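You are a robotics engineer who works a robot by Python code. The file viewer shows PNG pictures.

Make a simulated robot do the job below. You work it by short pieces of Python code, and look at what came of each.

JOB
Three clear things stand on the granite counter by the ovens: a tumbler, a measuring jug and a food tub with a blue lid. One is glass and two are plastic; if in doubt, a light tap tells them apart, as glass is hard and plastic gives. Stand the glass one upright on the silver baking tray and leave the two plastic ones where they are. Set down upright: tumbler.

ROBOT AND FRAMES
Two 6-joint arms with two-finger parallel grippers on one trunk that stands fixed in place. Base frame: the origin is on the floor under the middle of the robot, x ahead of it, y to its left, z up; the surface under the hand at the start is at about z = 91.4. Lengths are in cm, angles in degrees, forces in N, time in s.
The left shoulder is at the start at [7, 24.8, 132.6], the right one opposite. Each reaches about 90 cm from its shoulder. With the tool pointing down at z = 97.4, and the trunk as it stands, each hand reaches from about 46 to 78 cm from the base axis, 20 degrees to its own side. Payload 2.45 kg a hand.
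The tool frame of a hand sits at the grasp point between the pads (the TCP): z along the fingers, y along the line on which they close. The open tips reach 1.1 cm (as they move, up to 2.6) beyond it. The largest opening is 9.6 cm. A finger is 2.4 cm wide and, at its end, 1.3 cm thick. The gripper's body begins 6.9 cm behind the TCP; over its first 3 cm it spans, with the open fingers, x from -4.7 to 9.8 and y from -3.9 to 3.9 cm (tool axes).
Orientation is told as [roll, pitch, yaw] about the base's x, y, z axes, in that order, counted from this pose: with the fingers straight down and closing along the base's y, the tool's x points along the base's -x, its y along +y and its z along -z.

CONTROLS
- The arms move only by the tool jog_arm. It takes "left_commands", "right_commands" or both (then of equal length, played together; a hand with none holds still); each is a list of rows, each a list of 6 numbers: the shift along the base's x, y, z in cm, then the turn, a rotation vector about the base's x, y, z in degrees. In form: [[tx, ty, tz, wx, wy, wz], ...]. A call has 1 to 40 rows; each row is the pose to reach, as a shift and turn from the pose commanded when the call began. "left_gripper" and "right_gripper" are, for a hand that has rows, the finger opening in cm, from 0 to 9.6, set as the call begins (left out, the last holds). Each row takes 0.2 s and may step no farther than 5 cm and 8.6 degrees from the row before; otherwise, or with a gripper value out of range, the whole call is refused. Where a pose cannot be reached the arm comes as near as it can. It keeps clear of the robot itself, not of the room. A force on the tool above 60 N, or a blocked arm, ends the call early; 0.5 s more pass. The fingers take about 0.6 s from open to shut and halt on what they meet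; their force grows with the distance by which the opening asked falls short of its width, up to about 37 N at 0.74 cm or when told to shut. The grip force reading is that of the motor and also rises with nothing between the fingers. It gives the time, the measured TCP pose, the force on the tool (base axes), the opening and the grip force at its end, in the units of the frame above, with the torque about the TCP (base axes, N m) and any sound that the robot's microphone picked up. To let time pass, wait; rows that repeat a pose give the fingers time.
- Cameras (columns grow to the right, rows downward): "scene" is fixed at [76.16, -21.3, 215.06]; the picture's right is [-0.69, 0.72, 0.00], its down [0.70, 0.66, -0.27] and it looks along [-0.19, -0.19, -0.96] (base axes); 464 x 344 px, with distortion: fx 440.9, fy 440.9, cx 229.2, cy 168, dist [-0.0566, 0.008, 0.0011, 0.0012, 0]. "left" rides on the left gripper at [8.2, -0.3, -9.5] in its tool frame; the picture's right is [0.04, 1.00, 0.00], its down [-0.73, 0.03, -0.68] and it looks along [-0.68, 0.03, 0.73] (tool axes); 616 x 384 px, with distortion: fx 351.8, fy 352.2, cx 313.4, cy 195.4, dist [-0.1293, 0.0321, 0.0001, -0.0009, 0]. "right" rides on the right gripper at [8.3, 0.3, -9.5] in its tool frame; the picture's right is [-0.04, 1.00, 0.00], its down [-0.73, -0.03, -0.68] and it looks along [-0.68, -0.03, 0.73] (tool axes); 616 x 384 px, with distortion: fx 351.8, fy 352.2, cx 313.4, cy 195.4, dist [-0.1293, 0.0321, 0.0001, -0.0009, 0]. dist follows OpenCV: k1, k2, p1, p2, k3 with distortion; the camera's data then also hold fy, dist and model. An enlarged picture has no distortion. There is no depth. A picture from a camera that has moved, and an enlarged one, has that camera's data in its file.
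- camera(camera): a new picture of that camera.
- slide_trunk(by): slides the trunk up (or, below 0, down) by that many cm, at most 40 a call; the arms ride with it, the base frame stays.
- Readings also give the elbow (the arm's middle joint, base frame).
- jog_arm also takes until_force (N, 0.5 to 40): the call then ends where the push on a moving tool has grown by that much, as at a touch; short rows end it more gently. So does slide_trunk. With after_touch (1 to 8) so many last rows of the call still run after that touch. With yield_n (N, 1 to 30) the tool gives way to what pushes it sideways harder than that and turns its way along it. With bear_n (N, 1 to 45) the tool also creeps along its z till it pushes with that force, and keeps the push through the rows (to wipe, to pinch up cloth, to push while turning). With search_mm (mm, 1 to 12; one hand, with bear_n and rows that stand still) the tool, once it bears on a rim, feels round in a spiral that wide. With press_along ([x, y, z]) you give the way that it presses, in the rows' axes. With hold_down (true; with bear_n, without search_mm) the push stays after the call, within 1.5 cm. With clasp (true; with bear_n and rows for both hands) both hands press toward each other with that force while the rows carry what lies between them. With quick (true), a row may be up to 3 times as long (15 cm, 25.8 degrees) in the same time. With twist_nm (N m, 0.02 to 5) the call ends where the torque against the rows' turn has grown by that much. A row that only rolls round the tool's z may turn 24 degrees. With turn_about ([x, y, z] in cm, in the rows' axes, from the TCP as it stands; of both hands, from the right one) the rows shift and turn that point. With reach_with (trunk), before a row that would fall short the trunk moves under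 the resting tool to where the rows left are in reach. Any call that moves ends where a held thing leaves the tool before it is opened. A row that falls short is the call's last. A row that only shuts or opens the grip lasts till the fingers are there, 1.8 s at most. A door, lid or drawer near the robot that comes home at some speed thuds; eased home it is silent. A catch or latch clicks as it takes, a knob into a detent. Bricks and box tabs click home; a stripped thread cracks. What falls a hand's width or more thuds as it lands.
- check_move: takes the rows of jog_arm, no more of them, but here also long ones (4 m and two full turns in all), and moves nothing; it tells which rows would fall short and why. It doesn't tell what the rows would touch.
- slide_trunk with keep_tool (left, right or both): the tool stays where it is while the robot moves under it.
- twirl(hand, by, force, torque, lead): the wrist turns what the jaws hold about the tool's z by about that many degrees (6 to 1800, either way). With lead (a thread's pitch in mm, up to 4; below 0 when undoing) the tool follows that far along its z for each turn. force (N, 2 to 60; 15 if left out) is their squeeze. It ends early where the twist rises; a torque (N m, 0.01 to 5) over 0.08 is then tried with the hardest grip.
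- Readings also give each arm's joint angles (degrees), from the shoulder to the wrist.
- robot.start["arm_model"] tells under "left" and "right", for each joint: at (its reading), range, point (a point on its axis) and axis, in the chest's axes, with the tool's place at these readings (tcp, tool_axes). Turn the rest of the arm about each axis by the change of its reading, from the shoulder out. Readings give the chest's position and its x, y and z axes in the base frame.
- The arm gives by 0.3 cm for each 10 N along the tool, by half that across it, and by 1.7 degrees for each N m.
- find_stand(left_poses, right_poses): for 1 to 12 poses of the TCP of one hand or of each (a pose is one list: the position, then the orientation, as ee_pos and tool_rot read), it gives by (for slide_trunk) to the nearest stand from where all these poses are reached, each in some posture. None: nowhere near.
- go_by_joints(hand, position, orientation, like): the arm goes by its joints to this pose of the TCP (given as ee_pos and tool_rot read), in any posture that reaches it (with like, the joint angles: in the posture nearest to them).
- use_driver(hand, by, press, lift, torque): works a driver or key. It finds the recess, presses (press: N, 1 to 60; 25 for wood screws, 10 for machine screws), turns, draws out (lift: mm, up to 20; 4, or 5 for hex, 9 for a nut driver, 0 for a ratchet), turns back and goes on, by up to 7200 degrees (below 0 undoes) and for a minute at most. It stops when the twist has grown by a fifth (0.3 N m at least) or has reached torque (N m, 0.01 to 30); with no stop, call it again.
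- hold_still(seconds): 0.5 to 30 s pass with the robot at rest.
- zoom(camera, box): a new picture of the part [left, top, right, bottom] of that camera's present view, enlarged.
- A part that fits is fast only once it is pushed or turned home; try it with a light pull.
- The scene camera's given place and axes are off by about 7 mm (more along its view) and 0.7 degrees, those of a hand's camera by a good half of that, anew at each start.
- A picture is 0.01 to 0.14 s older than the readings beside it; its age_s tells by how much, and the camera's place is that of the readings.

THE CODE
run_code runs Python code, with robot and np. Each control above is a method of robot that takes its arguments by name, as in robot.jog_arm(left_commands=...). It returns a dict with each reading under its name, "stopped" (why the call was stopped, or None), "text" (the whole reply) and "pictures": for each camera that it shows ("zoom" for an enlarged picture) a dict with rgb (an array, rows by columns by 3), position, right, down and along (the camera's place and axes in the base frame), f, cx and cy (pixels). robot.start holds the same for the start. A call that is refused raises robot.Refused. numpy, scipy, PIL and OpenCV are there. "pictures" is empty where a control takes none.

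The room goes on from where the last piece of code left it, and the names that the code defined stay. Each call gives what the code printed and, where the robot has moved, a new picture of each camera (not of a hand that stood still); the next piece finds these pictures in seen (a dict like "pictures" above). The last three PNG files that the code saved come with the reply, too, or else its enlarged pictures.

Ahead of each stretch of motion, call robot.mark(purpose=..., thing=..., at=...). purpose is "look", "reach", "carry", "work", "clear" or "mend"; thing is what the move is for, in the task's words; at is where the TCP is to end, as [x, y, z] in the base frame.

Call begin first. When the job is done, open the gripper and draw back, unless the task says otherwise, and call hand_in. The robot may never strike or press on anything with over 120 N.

Request:
begin()

```text
The code runs in /workdir/runs/start0.
t: 0.0
left_ee_pos: [67.86, 24.74, 113.21]
left_tool_rot: [0.0, 0.0, 0.1]
left_contact_force: [0.4, -0.4, -0.7]
left_wrist_torque: [-0.01, -0.05, -0.03]
left_opening: 9.59
left_finger_force: 0.1
left_joint angles: [121.9, 0.1, 0.0, 68.0, 0.1, -53.7, -0.2]
left_elbow: [40.46, 24.72, 149.63]
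right_ee_pos: [39.94, -50.87, 110.81]
right_tool_rot: [0.0, 0.1, 0.0]
right_contact_force: [0.0, -0.1, 0.3]
right_wrist_torque: [-0.04, 0.03, 0.03]
right_opening: 9.57
right_finger_force: 0.1
right_joint angles: [170.5, 80.1, 0.0, 117.1, -85.7, -77.0, 27.4]
right_elbow: [11.23, -61.58, 138.56]
trunk travel left (down, up): [-81.1, 2.9]
chest position: [0.46, -0.3, 132.7]
chest axes: [[1.0, 0.0002, -0.0036], [-0.0002, 1.0, 0.0016], [0.0036, -0.0016, 1.0]]
at 0 s; pictures: scene, right, left
```

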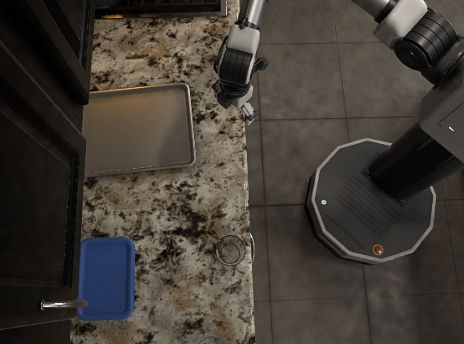

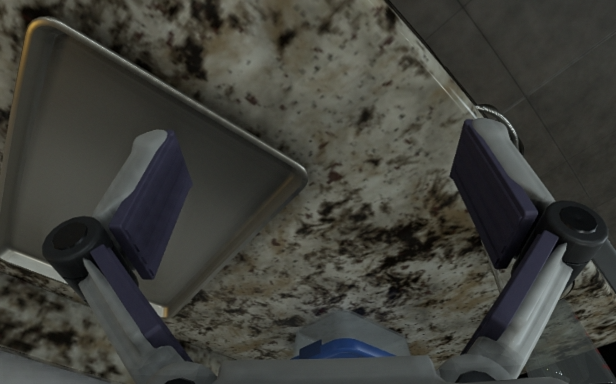

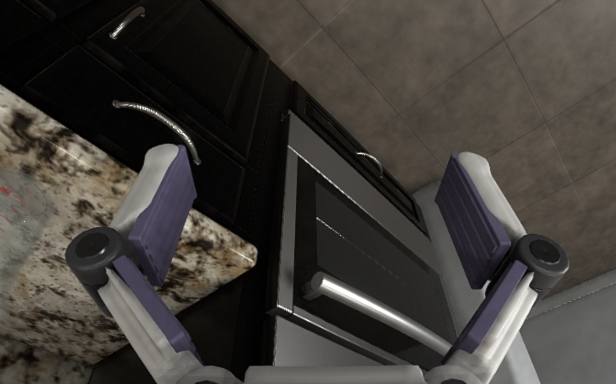

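```python
from PIL import Image
import cv2
print(robot.start.keys())
for k,p in robot.start['pictures'].items():
    print(k,{a:(np.round(b,3) if a!='rgb' and not isinstance(b,str) else None) for a,b in p.items()})
def save(p,name,s=1):
    im=Image.fromarray(p['rgb'] if isinstance(p,dict) else p)
    if s!=1: im=im.resize((int(im.width*s),int(im.height*s)),Image.LANCZOS)
    im.save(name)
save(robot.start['pictures']['scene'],'s.png',3)
z=robot.zoom(camera='scene',box=[190,210,280,290]); zt=z['pictures']['zoom']; save(zt,'z1.png',2)
z=robot.zoom(camera='scene',box=[140,260,270,344]); zj=z['pictures']['zoom']; save(zj,'z2.png',2)
print({a:b for a,b in zt.items() if a!='rgb'},zt['rgb'].shape)
```

```text
dict_keys(['stopped', 'text', 't', 'left_ee_pos', 'left_tool_rot', 'left_contact_force', 'left_wrist_torque', 'left_opening', 'left_finger_force', 'left_joint angles', 'left_elbow', 'right_ee_pos', 'right_tool_rot', 'right_contact_force', 'right_wrist_torque', 'right_opening', 'right_finger_force', 'right_joint angles', 'right_elbow', 'trunk travel left (down, up)', 'chest position', 'chest axes', 'pictures', 'arm_model'])
scene {'position': array([ 76.16, -21.3 , 215.06]), 'right': array([-0.689,  0.725,  0.   ]), 'down': array([ 0.698,  0.664, -0.269]), 'along': array([-0.195, -0.185, -0.963]), 'f': np.float64(440.9), 'cx': np.float64(229.2), 'cy': np.float64(168.0), 'fy': np.float64(440.9), 'dist': array([-0.057,  0.008,  0.001,  0.001,  0.   ]), 'model': None, 'age_s': np.float64(0.044), 'rgb': None}
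right {'position': array([ 31.65, -50.41, 120.31]), 'right': array([0.04 , 0.999, 0.   ]), 'down': array([ 0.734, -0.03 ,  0.678]), 'along': array([ 0.678, -0.027, -0.735]), 'f': np.float64(351.8), 'cx': np.float64(313.4), 'cy': np.float64(195.4), 'fy': np.float64(352.2), 'dist': array([-0.129,  0.032,  0.   , -0.001,  0.   ]), 'model': None, 'age_s': np.float64(0.036), 'rgb': None}
left {'position': array([ 59.76,  24.36, 122.62]), 'right': array([-0.04 ,  0.999, -0.001]), 'down': array([0.734, 0.03 , 0.678]), 'along': array([ 0.678,  0.027, -0.735]), 'f': np.float64(351.8), 'cx': np.float64(313.4), 'cy': np.float64(195.4), 'fy': np.float64(352.2), 'dist': array([-0.129,  0.032,  0.   , -0.001,  0.   ]), 'model': None, 'age_s': np.float64(0.044), 'rgb': None}
{'position': array([ 76.16, -21.3 , 215.06]), 'right': array([-0.689 ,  0.7248,  0.    ]), 'down': array([ 0.6981,  0.6636, -0.2687]), 'along': array([-0.1948, -0.1851, -0.9632]), 'f': 1905.8, 'cx': 207.0, 'cy': -181.5, 'age_s': 0.044} (348, 464, 3)
at 0 s; pictures: s.png, z1.png, z2.png
```

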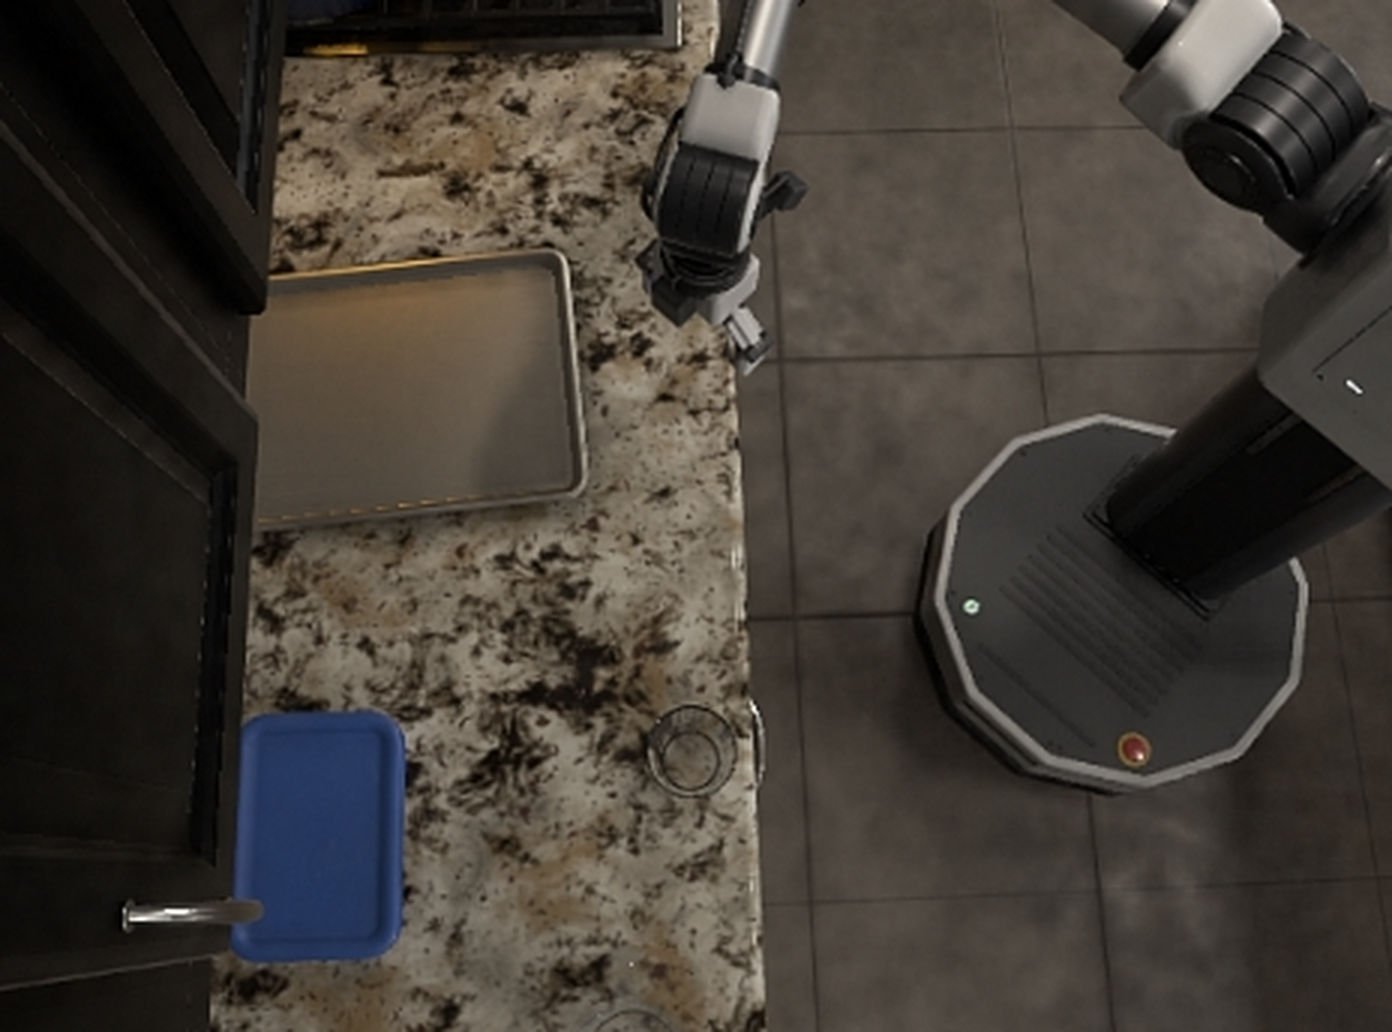

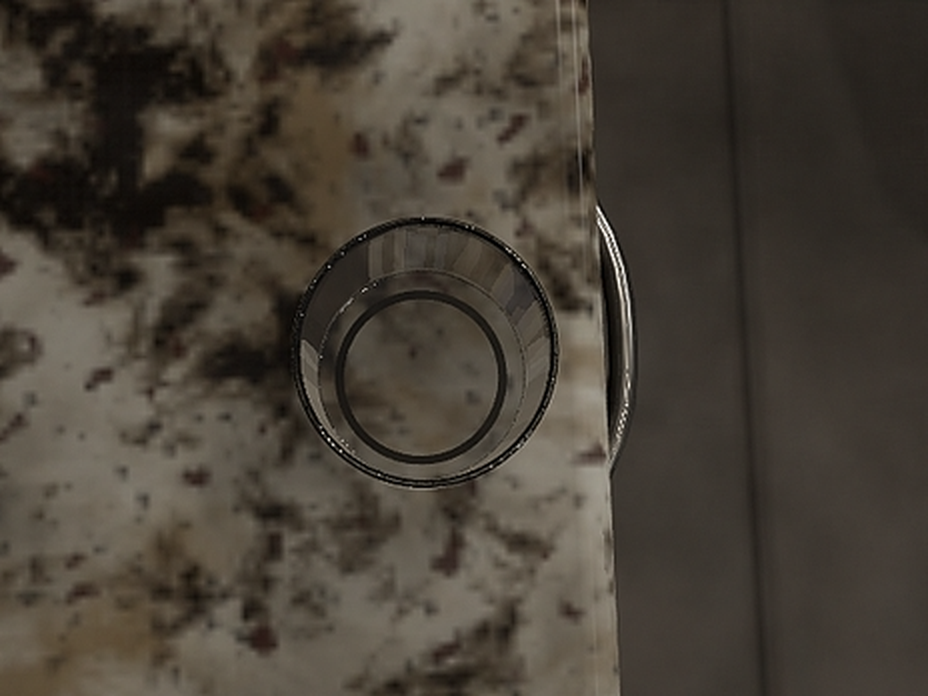

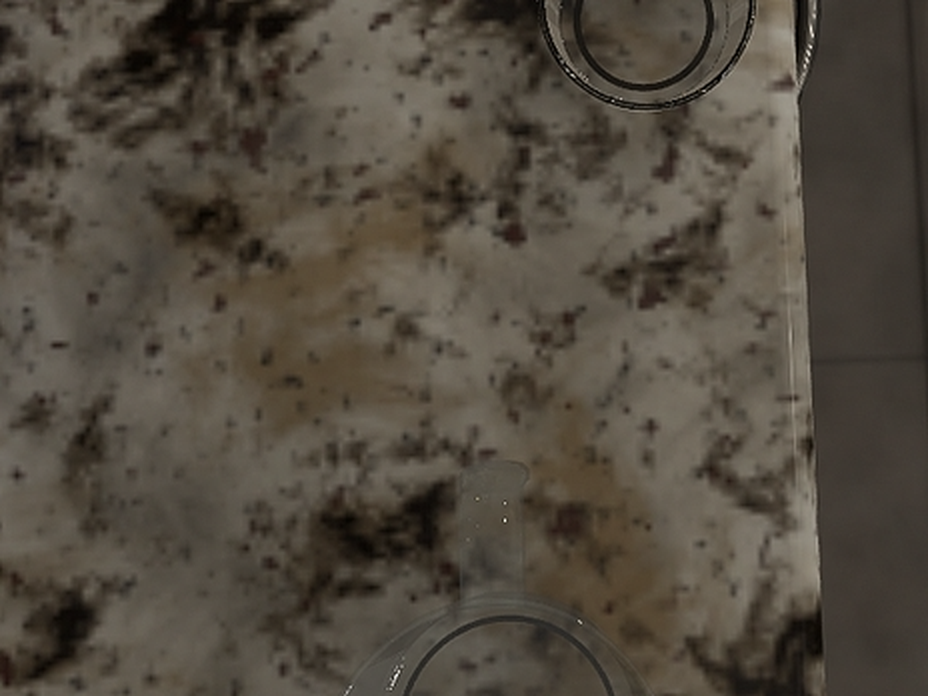

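```python
def ray(p,u,v):
    if 'dist' in p and p.get('dist') is not None:
        K=np.array([[p['f'],0,p['cx']],[0,p.get('fy',p['f']),p['cy']],[0,0,1.]])
        x,y=cv2.undistortPoints(np.array([[[u,v]]],float),K,np.array(p['dist'],float))[0,0]
    else:
        x,y=(u-p['cx'])/p['f'],(v-p['cy'])/p['f']
    d=np.array(p['along'])+x*np.array(p['right'])+y*np.array(p['down'])
    return d/np.linalg.norm(d)
def hit(p,u,v,z):
    d=ray(p,u,v); o=np.array(p['position']); return o+d*(z-o[2])/d[2]
def proj(p,P):
    P=np.atleast_2d(P)-np.array(p['position'])
    c=np.stack([P@np.array(p['right']),P@np.array(p['down']),P@np.array(p['along'])],1)
    K=np.array([[p['f'],0,p['cx']],[0,p.get('fy',p['f']),p['cy']],[0,0,1.]])
    d=np.array(p['dist'],float) if p.get('dist') is not None else np.zeros(5)
    return cv2.projectPoints(c,np.zeros(3),np.zeros(3),K,d)[0][:,0]
S=robot.start['pictures']['scene']
for h in (92,100,103,106):
    print(h,'rim',hit(zt,426/2,353/2,h),np.linalg.norm(hit(zt,292/2,353/2,h)-hit(zt,560/2,353/2,h)))
print('bottom',hit(zt,421/2,377/2,92),np.linalg.norm(hit(zt,336/2,377/2,92)-hit(zt,507/2,377/2,92)))
for n,(u,v) in dict(tray_a=(565,252),tray_b=(587,492),tray_c=(260,527),tray_d=(275,278),tub1=(405,712),tub2=(400,960),edge1=(720,60),edge2=(765,1000),jug=(635,1030)).items():
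    print(n,hit(S,u/3,v/3,93.5 if n[0]=='t' else 91.4))
z=robot.zoom(camera='right',box=[440,290,616,384]); zr=z['pictures']['zoom']; save(zr,'z1.png',1.5)
z=robot.zoom(camera='left',box=[0,140,160,340]); zl=z['pictures']['zoom']; save(zl,'z2.png',1.5)
z=robot.zoom(camera='right',box=[260,280,440,384]); zr2=z['pictures']['zoom']; save(zr2,'z3.png',1.5)
print(robot.start['arm_model'])
```

```text
92 rim [ 68.16791181 -28.36091441  92.        ] 8.536069975363885
100 rim [ 68.68746898 -27.90189186 100.        ] 7.98114912534836
103 rim [ 68.88230292 -27.7297584  103.        ] 7.7730538065925305
106 rim [ 69.07713686 -27.55762494 106.        ] 7.564958487836701
bottom [ 68.82351009 -27.95796898  92.        ] 5.437446813433066
tray_a [ 40.94409675 -71.87959087  93.5       ]
tray_b [ 57.34505276 -52.46161492  93.5       ]
tray_c [ 81.39241836 -72.73619908  93.5       ]
tray_d [ 63.12097721 -91.25321247  93.5       ]
tub1 [ 83.80704341 -49.81928885  93.5       ]
tub2 [ 99.08613028 -34.36207364  93.5       ]
edge1 [ 12.68035303 -76.83403008  91.4       ]
edge2 [79.44242204 -8.75441287 91.4       ]
jug [ 89.17874126 -15.33571319  91.4       ]
{'left': {'at': [121.88, 0.1, 0.0, 67.96, 0.08, -53.73, -0.17], 'range': [[-66.0, 170.0], [-23.0, 147.0], [0.0, 0.0], [2.0, 144.0], [-164.0, 164.0], [-115.0, 115.0], [-172.0, 172.0]], 'point': [[6.52, 17.81, 0.02], [6.52, 25.04, 0.01], [16.07, 25.07, 6.0], [40.0, 25.13, 17.34], [49.89, 25.14, 14.02], [67.04, 25.13, 1.62], [67.07, 25.11, -3.88]], 'axis': [[0.0, -1.0, 0.0016], [-0.5312, 0.0014, 0.8473], [0.0, 0.0, 0.0], [-0.0015, 1.0, -0.0025], [-0.8103, 0.0003, 0.586], [0.0023, -1.0, 0.0037], [-0.0068, 0.0037, 1.0]], 'slides': [False, False, False, False, False, False, False], 'tcp': [67.18, 25.06, -19.04], 'tool_axes': [[-1.0, 0.0007, -0.0068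], [0.0008, 1.0, -0.0037], [0.0068, -0.0037, -1.0]]}, 'right': {'at': [170.53, 80.12, 0.0, 117.06, -85.66, -76.98, 27.39], 'range': [[-66.0, 170.0], [-23.0, 147.0], [0.0, 0.0], [2.0, 144.0], [-164.0, 164.0], [-115.0, 115.0], [-172.0, 172.0]], 'point': [[6.52, -17.38, 0.08], [6.52, -24.61, 0.09], [6.83, -35.71, 2.02], [10.61, -61.62, 6.02], [20.71, -59.88, 4.06], [39.04, -50.4, -0.62], [39.08, -50.42, -6.12]], 'axis': [[0.0, -1.0, 0.0016], [0.987, -0.0003, -0.1609], [0.0, 0.0, 0.0], [0.1585, 0.1732, 0.9721], [0.8664, 0.4478, -0.221], [0.4602, -0.8878, 0.0053], [0.0063, -0.0027, -1.0]], 'slides': [False, False, False, False, False, False, False], 'tcp': [39.17, -50.46, -21.28], 'tool_axes': [[-1.0, -0.0002, -0.0063], [-0.0002, 1.0, -0.0027], [0.0063, -0.0027, -1.0]]}}
at 0 s; pictures: z1.png, z2.png, z3.png
```

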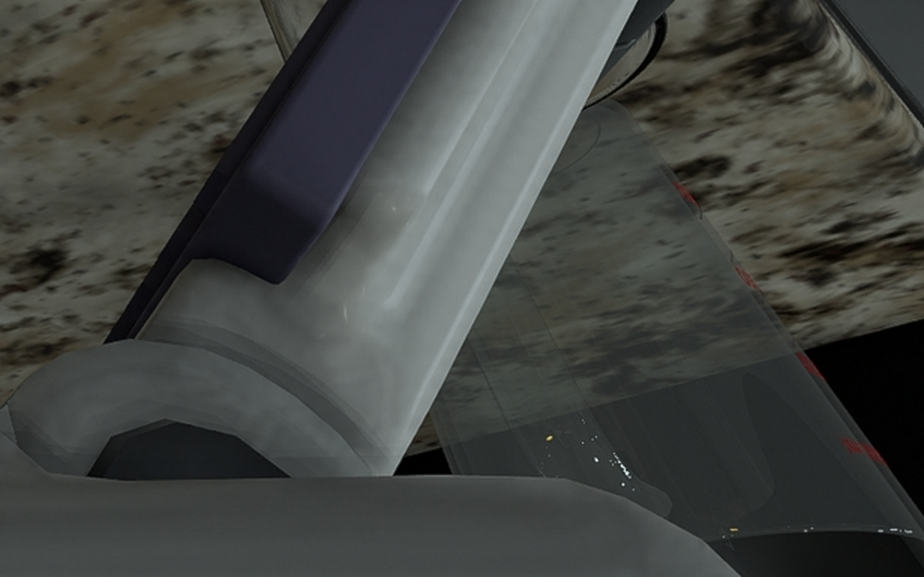

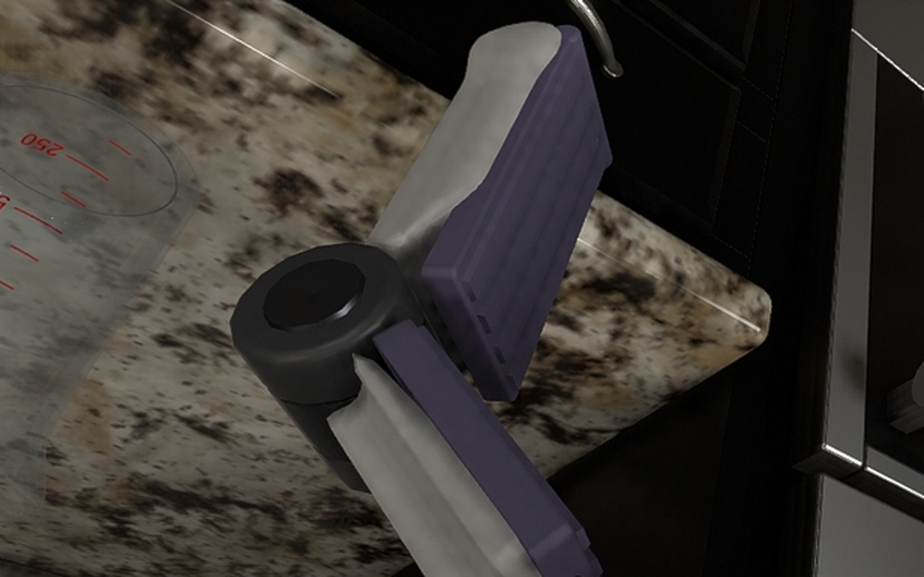

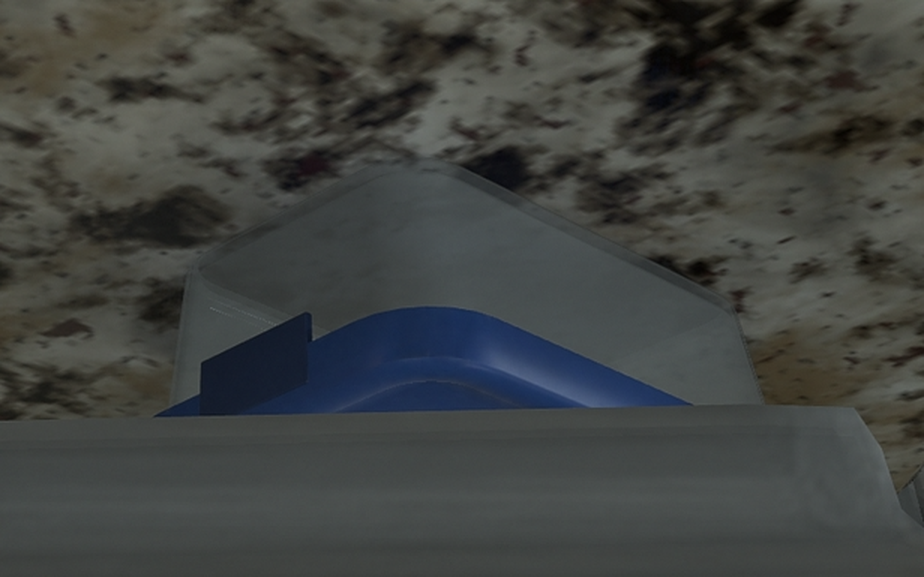

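```python
R0=robot.start['pictures']['right']
z=robot.zoom(camera='right',box=[450,220,616,345]); zr=z['pictures']['zoom']
def circ(c,r,z,n=90):
    t=np.linspace(0,2*np.pi,n); return np.stack([c[0]+r*np.cos(t),c[1]+r*np.sin(t),0*t+z],1)
def draw(p,curves,name,s=2,gain=1.5):
    im=cv2.resize(np.clip(p['rgb'].astype(float)*gain,0,255).astype(np.uint8),None,fx=s,fy=s,interpolation=cv2.INTER_CUBIC)
    for P,col in curves:
        q=(proj(p,P)+0.5)*s-0.5
        for a in q: cv2.circle(im,(int(round(a[0])),int(round(a[1]))),1,col,-1)
    Image.fromarray(im).save(name)
draw(zr,[(circ((68.8,-27.9),3.0,91.4),(255,0,0)),(circ((68.8,-27.9),3.95,101),(0,255,0)),(circ((68.8,-27.9),3.85,104),(0,255,255))],'z1.png')
for n,(u,v) in dict(a=(38,15),b=(309,172),c=(166,319),d=(-3,260)).items(): print(n,hit(R0,u,v,93.5))
print('edge',hit(R0,390,0,91.4),hit(R0,475,108,91.4))
for h in (135,140,145): print('cab',hit(S,266/3,310/3,h),hit(S,257/3,425/3,h),hit(S,228/3,950/3,h))
z=robot.zoom(camera='scene',box=[70,70,220,190]); ztr=z['pictures']['zoom']; save(ztr,'z2.png',2)
save(R0,'z3.png',2)
```

```text
a [ 37.02518847 -71.41400714  93.5       ]
b [ 53.25806013 -51.69327844  93.5       ]
c [ 82.6833327 -76.3797595  93.5      ]
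d [ 66.98198168 -96.52663224  93.5       ]
edge [ 38.30431628 -44.80498309  91.4       ] [ 47.79712826 -35.86885119  91.4       ]
cab [ 69.5174518  -66.06446172 135.        ] [ 75.24035343 -60.42905651 135.        ] [ 97.89444312 -37.53713413 135.        ]
cab [ 69.93229993 -63.26877963 140.        ] [ 75.29778826 -57.98532328 140.        ] [ 96.53705846 -36.52307379 140.        ]
cab [ 70.34714805 -60.47309753 145.        ] [ 75.3552231  -55.54159005 145.        ] [ 95.17967381 -35.50901345 145.        ]
at 0 s; pictures: z1.png, z2.png, z3.png
```

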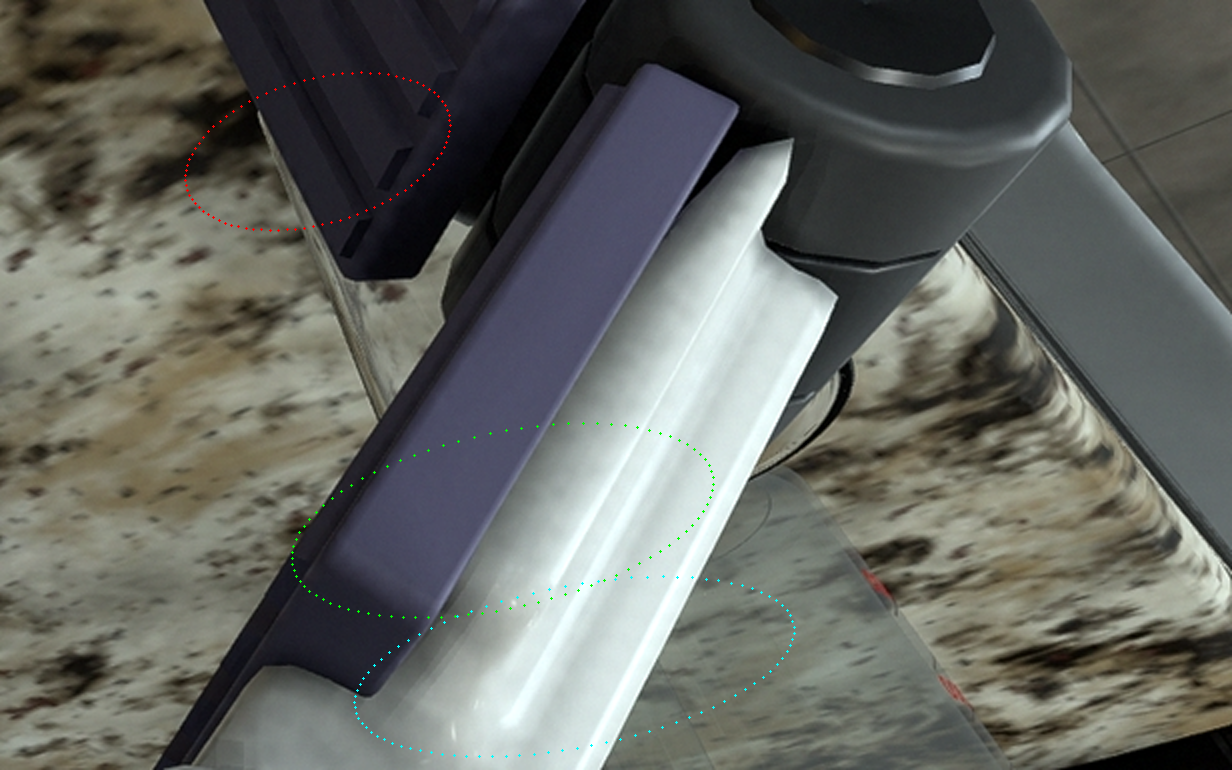

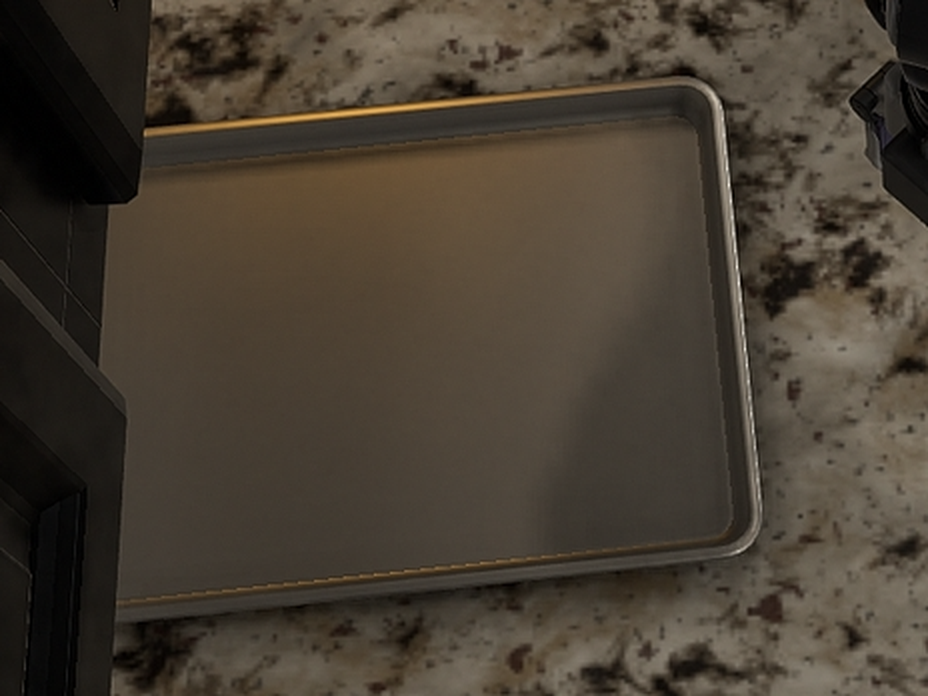

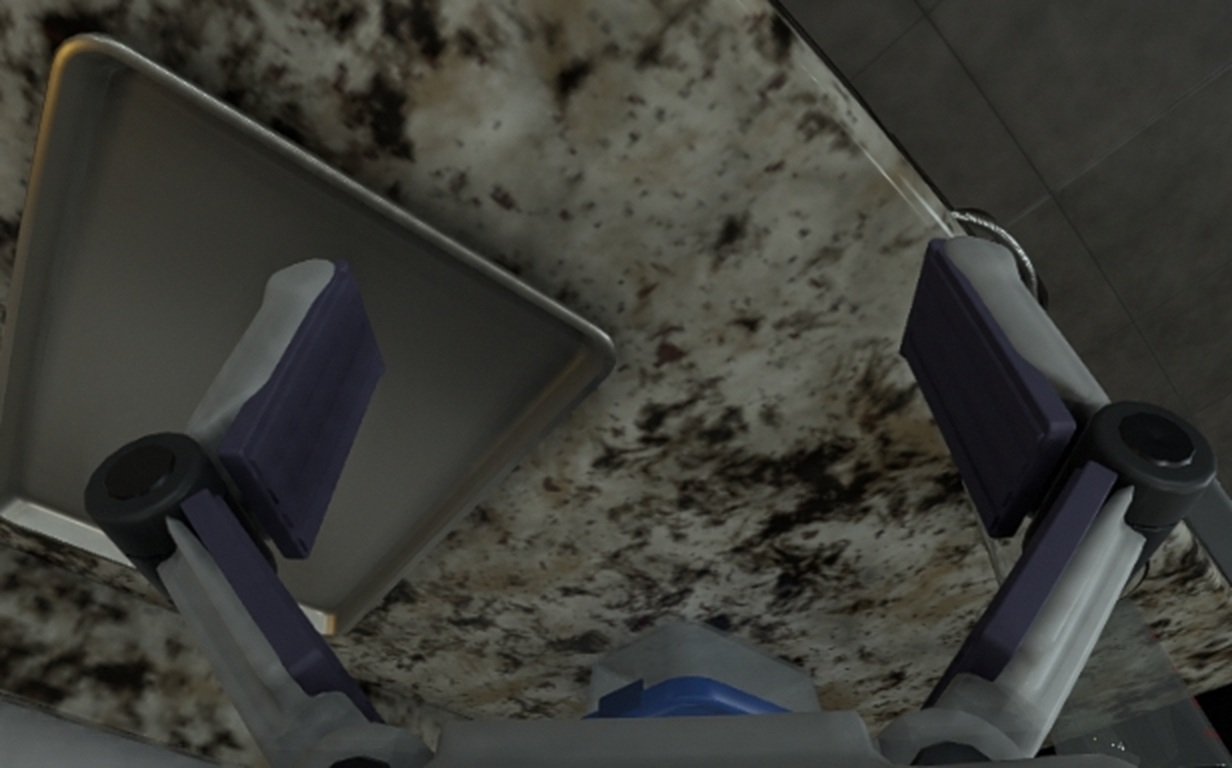

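```python
def ortho(p,x0,x1,y0,y1,z=91.4,res=0.1):
    xs=np.arange(x0,x1,res); ys=np.arange(y0,y1,res)
    X,Y=np.meshgrid(xs,ys[::-1])
    P=np.stack([X.ravel(),Y.ravel(),np.full(X.size,z)],1)
    q=proj(p,P).reshape(X.shape+(2,)).astype(np.float32)
    return cv2.remap(p['rgb'],q[...,0],q[...,1],cv2.INTER_CUBIC)
zs=robot.zoom(camera='scene',box=[110,80,290,270])['pictures']['zoom']
A=ortho(zs,30,90,-75,-20); B=ortho(R0,30,90,-75,-20)
Image.fromarray(np.clip(np.hstack([A,B])*1.4,0,255).astype(np.uint8)).save('o.png')
ga=cv2.GaussianBlur(cv2.cvtColor(A,cv2.COLOR_RGB2GRAY),(0,0),2); gb=cv2.GaussianBlur(cv2.cvtColor(B,cv2.COLOR_RGB2GRAY),(0,0),2)
for (x,y) in [(43,-52),(50,-47),(57,-47),(62,-44),(66,-50),(60,-40),(70,-45),(74,-55),(72,-38)]:
    c=int((x-30)*10); r=int((-20-y)*10); w=40
    T=gb[r-w:r+w,c-w:c+w]; m=cv2.matchTemplate(ga,T,cv2.TM_CCOEFF_NORMED); _,mx,_,l=cv2.minMaxLoc(m)
    print((x,y),round(mx,2),'scene minus hand',(l[0]+w-c)/10,-(l[1]+w-r)/10)
zh=robot.zoom(camera='scene',box=[200,50,290,140])['pictures']['zoom']
e=np.array(robot.start['right_ee_pos'])
draw(zh,[(np.array([e+[dx,dy,dz] for dx in np.linspace(-1.2,1.2,8) for dy in (-6.1,-4.8,4.8,6.1) for dz in (-1.1,)]),(255,0,0)),(np.array([R0['position']]),(0,255,0))],'z1.png')
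```

```text
(43, -52) 0.99 scene minus hand 3.6 -1.3
(50, -47) 0.99 scene minus hand 3.4 -1.3
(57, -47) 0.99 scene minus hand 3.3 -1.3
(62, -44) 1.0 scene minus hand 3.3 -1.3
(66, -50) 0.99 scene minus hand 3.3 -1.2
(60, -40) 0.97 scene minus hand 3.3 -1.4
(70, -45) 1.0 scene minus hand 3.2 -1.2
(74, -55) 0.99 scene minus hand 3.2 -1.1
(72, -38) 1.0 scene minus hand 3.2 -1.3
at 0 s; pictures: o.png, z1.png
```

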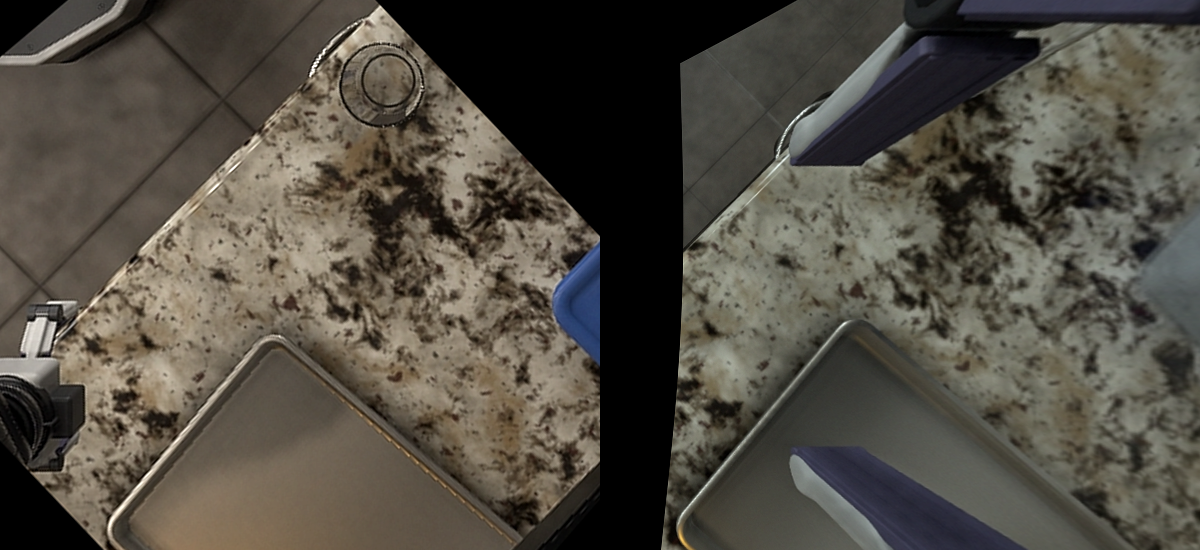

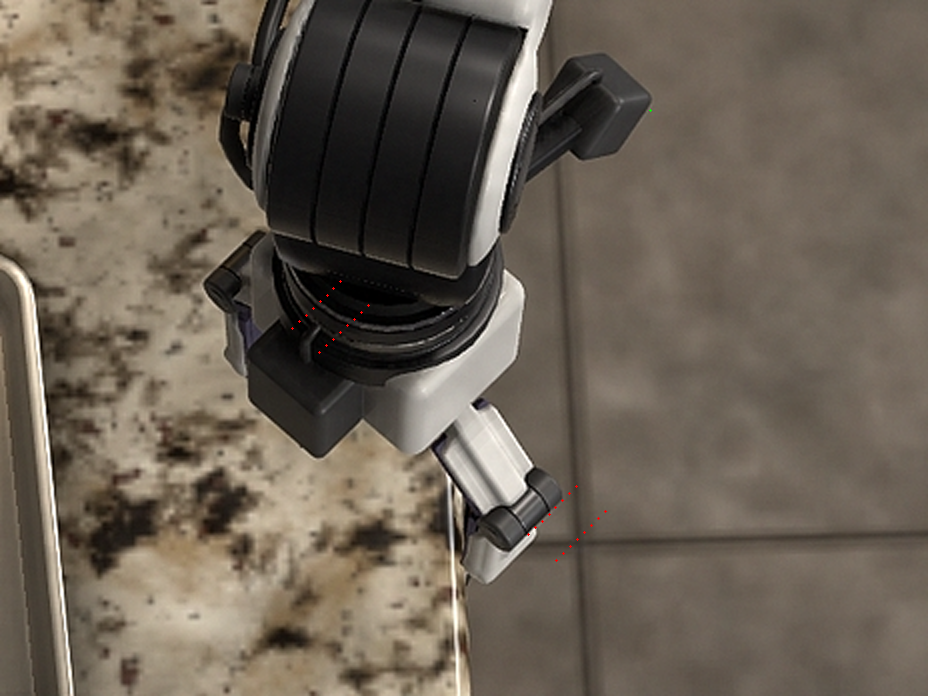

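```python
c=(65.6,-26.6)
draw(zr,[(circ(c,3.0,91.4),(255,0,0)),(circ(c,4.0,100),(0,255,0)),(circ(c,3.9,102),(0,255,255))],'z1.png')
from scipy.spatial.transform import Rotation as Rot
e=np.array(robot.start['right_ee_pos'])
for yaw in (0,-20,-45,20):
    rows=[[*(np.array([65.6,-26.6,110])-e),0,0,yaw],[*(np.array([65.6,-26.6,97.5])-e),0,0,yaw],[*(np.array([65.6,-26.6,105])-e),0,0,yaw],[*(np.array([55,-69,105])-e),0,0,yaw-30],[*(np.array([55,-69,97.5])-e),0,0,yaw-30]]
    print(yaw,robot.check_move(right_commands=rows)['text'])
```

```text
0 every row is in reach
-20 every row is in reach
-45 every row is in reach
20 every row is in reach
at 0 s; pictures: scene, z1.png
```

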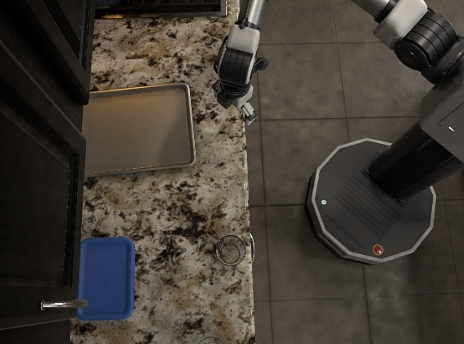

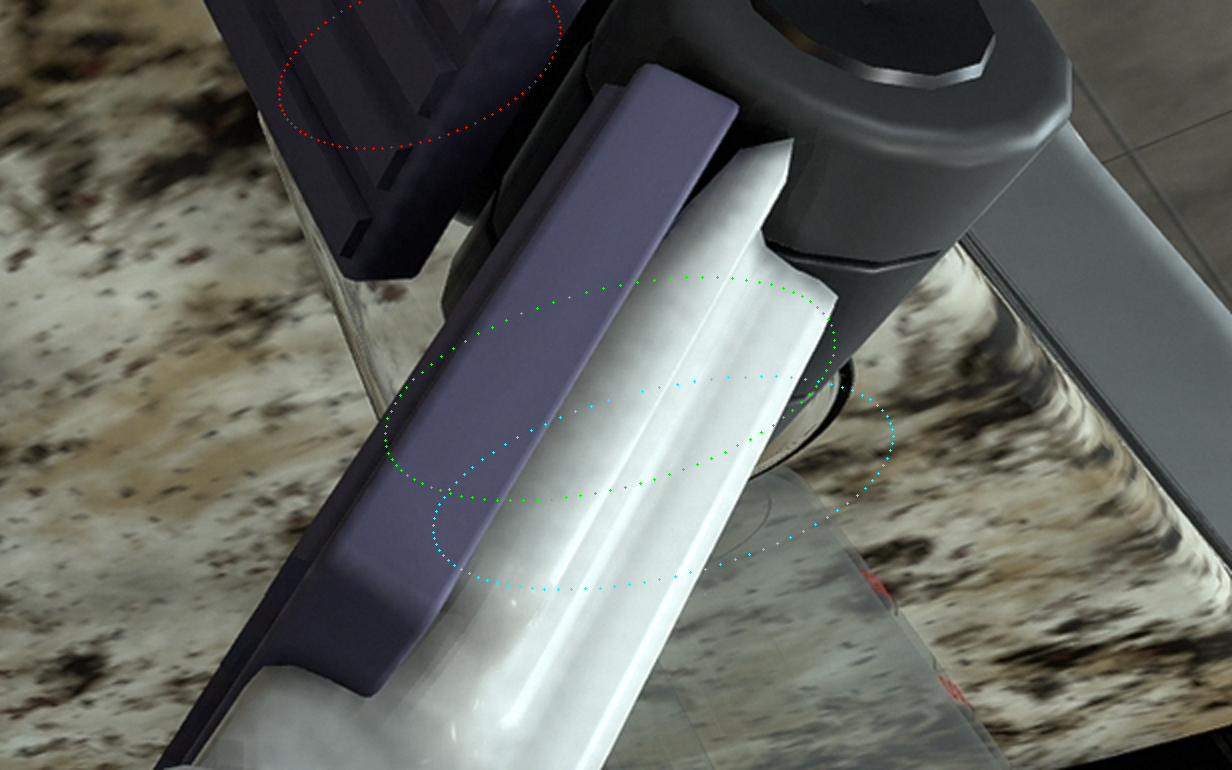

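```python
def mj(n):
    t=np.arange(1,n+1)/n; return 0.5-0.5*np.cos(np.pi*t)
cmd=np.array(robot.start['right_ee_pos'],float)
def line(goal,n,yaw=0):
    d=np.array(goal)-cmd
    return [[*(d*s),0,0,yaw*s] for s in mj(n)]
goal=[65.5,-26.6,106.5]
d=np.array(goal)-cmd
rows=[[d[0]*s,d[1]*s,d[2]*s**3,0,0,0] for s in mj(13)]
robot.mark(purpose='reach',thing='tumbler',at=goal)
r=robot.jog_arm(right_commands=rows,right_gripper=9.6); cmd=np.array(goal)
print(r['text'])
R1=robot.camera(camera='right')['pictures']['right']
draw(R1,[(circ(c,3.2,91.4),(255,0,0)),(circ(c,4.0,100.6),(0,255,0))],'z1.png')
```

```text
t: 3.6
left_ee_pos: [68.11, 24.89, 112.99]
left_tool_rot: [0.0, 0.1, 0.1]
left_contact_force: [0.1, 0.7, 0.8]
left_wrist_torque: [0.0, 0.0, -0.01]
left_opening: 9.59
left_finger_force: 0.0
left_joint angles: [122.2, 0.0, 0.0, 68.5, 0.0, -53.5, -0.1]
left_elbow: [40.42, 24.73, 149.96]
right_ee_pos: [65.25, -26.5, 106.71]
right_tool_rot: [0.0, 0.1, 0.0]
right_contact_force: [-0.1, -0.3, -1.6]
right_wrist_torque: [0.0, -0.01, -0.03]
right_opening: 9.57
right_finger_force: 0.0
right_joint angles: [119.6, 2.0, 0.0, 76.9, -1.4, -42.5, -0.7]
right_elbow: [41.42, -25.99, 148.71]
right joints allow a turn about the tool's z of: [170.0, -170.0]
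trunk travel left (down, up): [-81.1, 2.9]
chest position: [0.63, -0.09, 132.52]
chest axes: [[1.0, 0.0, -0.0051], [0.0, 1.0, 0.0001], [0.0051, -0.0001, 1.0]]
at 4 s; pictures: scene, right, z1.png
```

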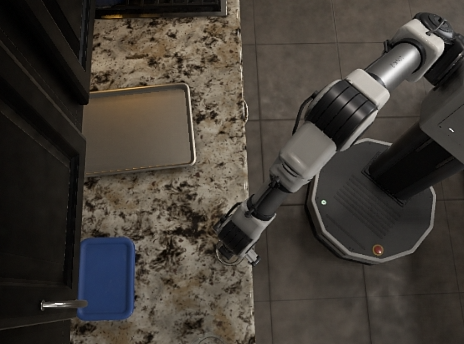

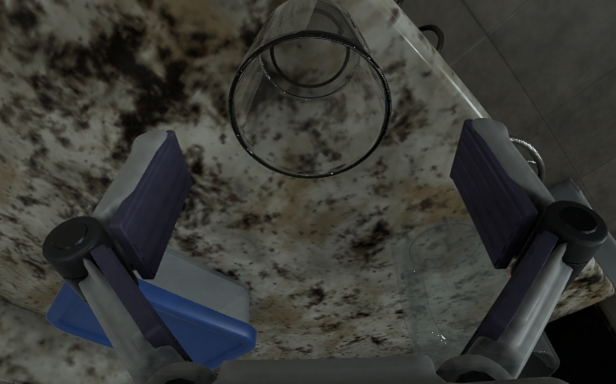

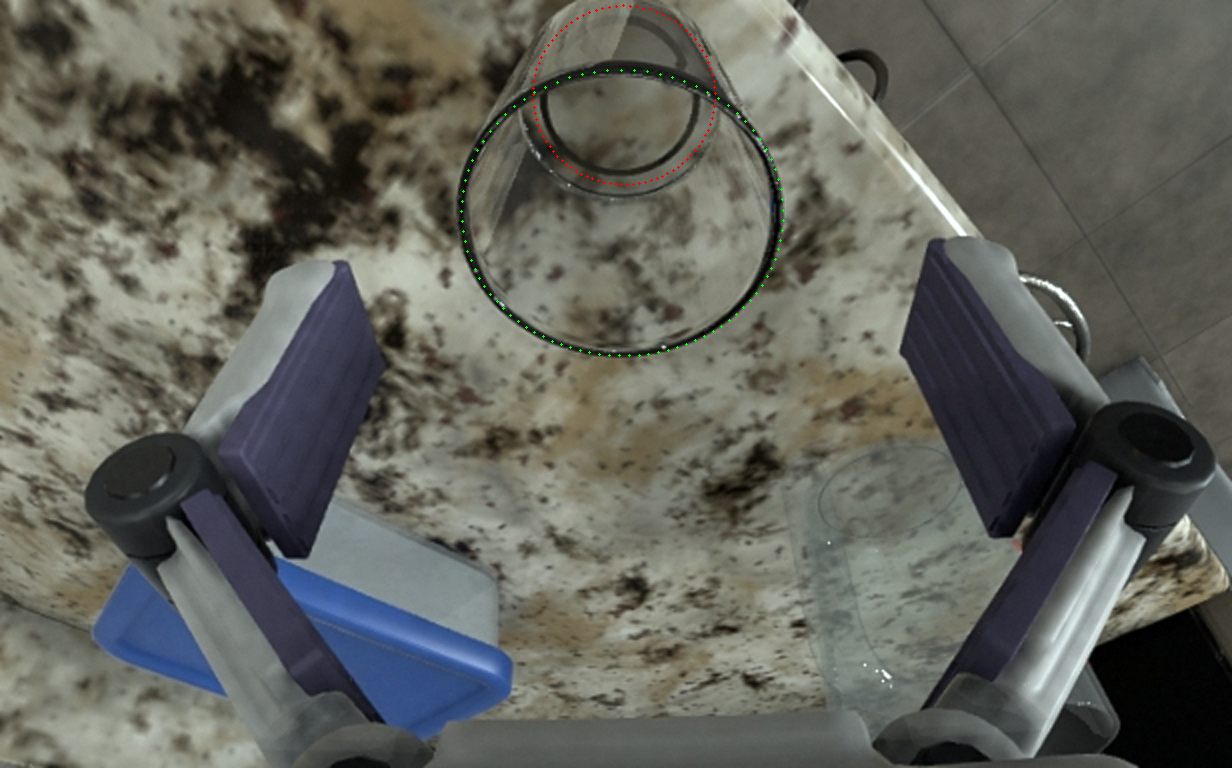

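```python
e=np.array(r['right_ee_pos'])
for (u,v) in [(345,262),(385,368),(932,240),(901,352)]:
    print(hit(R1,u/2-.25,v/2-.25,e[2]-1.1)-e)
pts=np.array([(458,210),(783,205),(620,357),(620,61),(500,310),(740,310),(500,110),(738,110)])/2-.25
zz=robot.zoom(camera='right',box=[200,0,420,190])['pictures']['zoom']
draw(zz,[(circ((65.55,-26.65),4.08,100.6),(0,255,0))],'z1.png')
print(robot.hold_still.__doc__)
```

```text
[-2.17418733 -4.88609317 -1.1       ]
[ 0.31245514 -4.82355393 -1.1       ]
[-2.21928375  5.43579443 -1.1       ]
[ 0.30647714  5.42261434 -1.1       ]
None
at 4 s; pictures: z1.png
```

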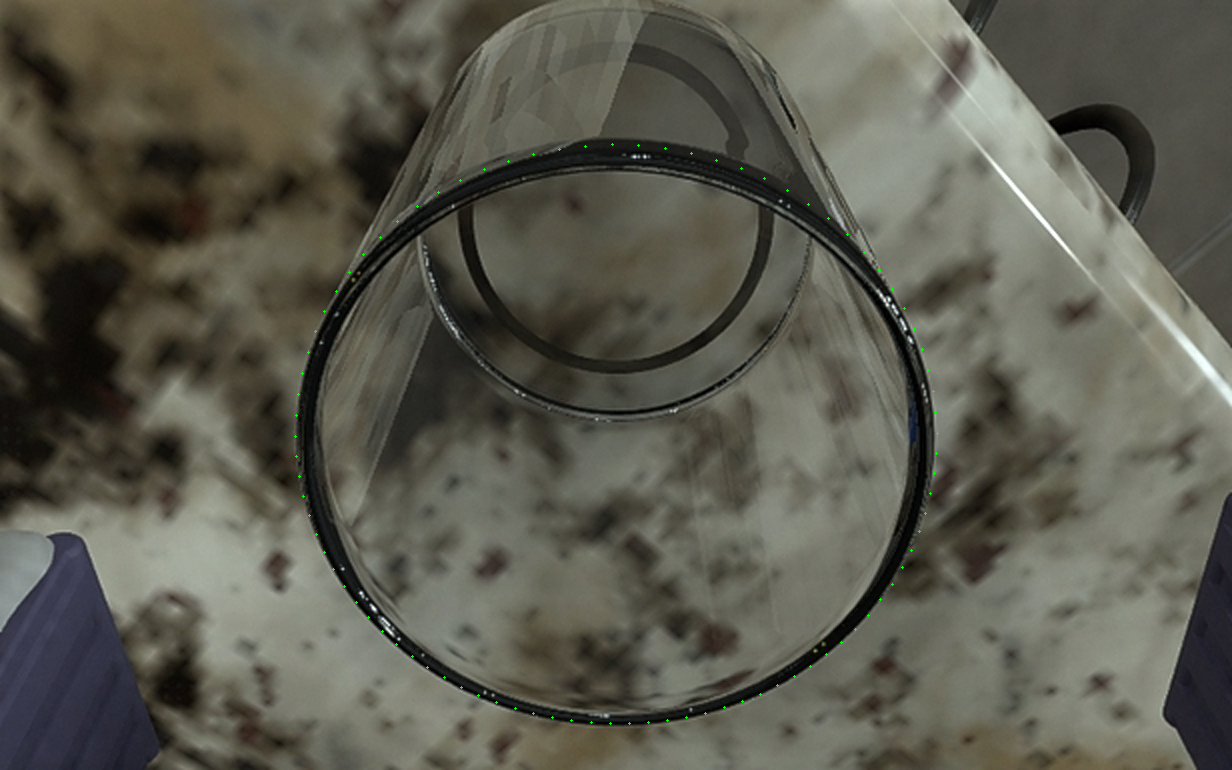

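```python
zsc=robot.zoom(camera='scene',box=[200,205,280,285])['pictures']['zoom']
draw(zsc,[],'z1.png',s=2.5)
def pair(cam,b1,b2,name):
    a=robot.zoom(camera=cam,box=b1)['pictures']['zoom']; b=robot.zoom(camera=cam,box=b2)['pictures']['zoom']
    Image.fromarray(np.clip(np.hstack([a['rgb'],b['rgb']])*2.0,0,255).astype(np.uint8)).save(name); return a,b
ra,rb=pair('right',[30,110,230,300],[420,100,616,290],'z2.png')
la,lb=pair('left',[50,120,250,310],[400,130,600,320],'z3.png')
print(ra['rgb'].shape,rb['rgb'].shape)
```

```text
(385, 616, 3) (385, 616, 3)
at 4 s; pictures: z1.png, z2.png, z3.png
```

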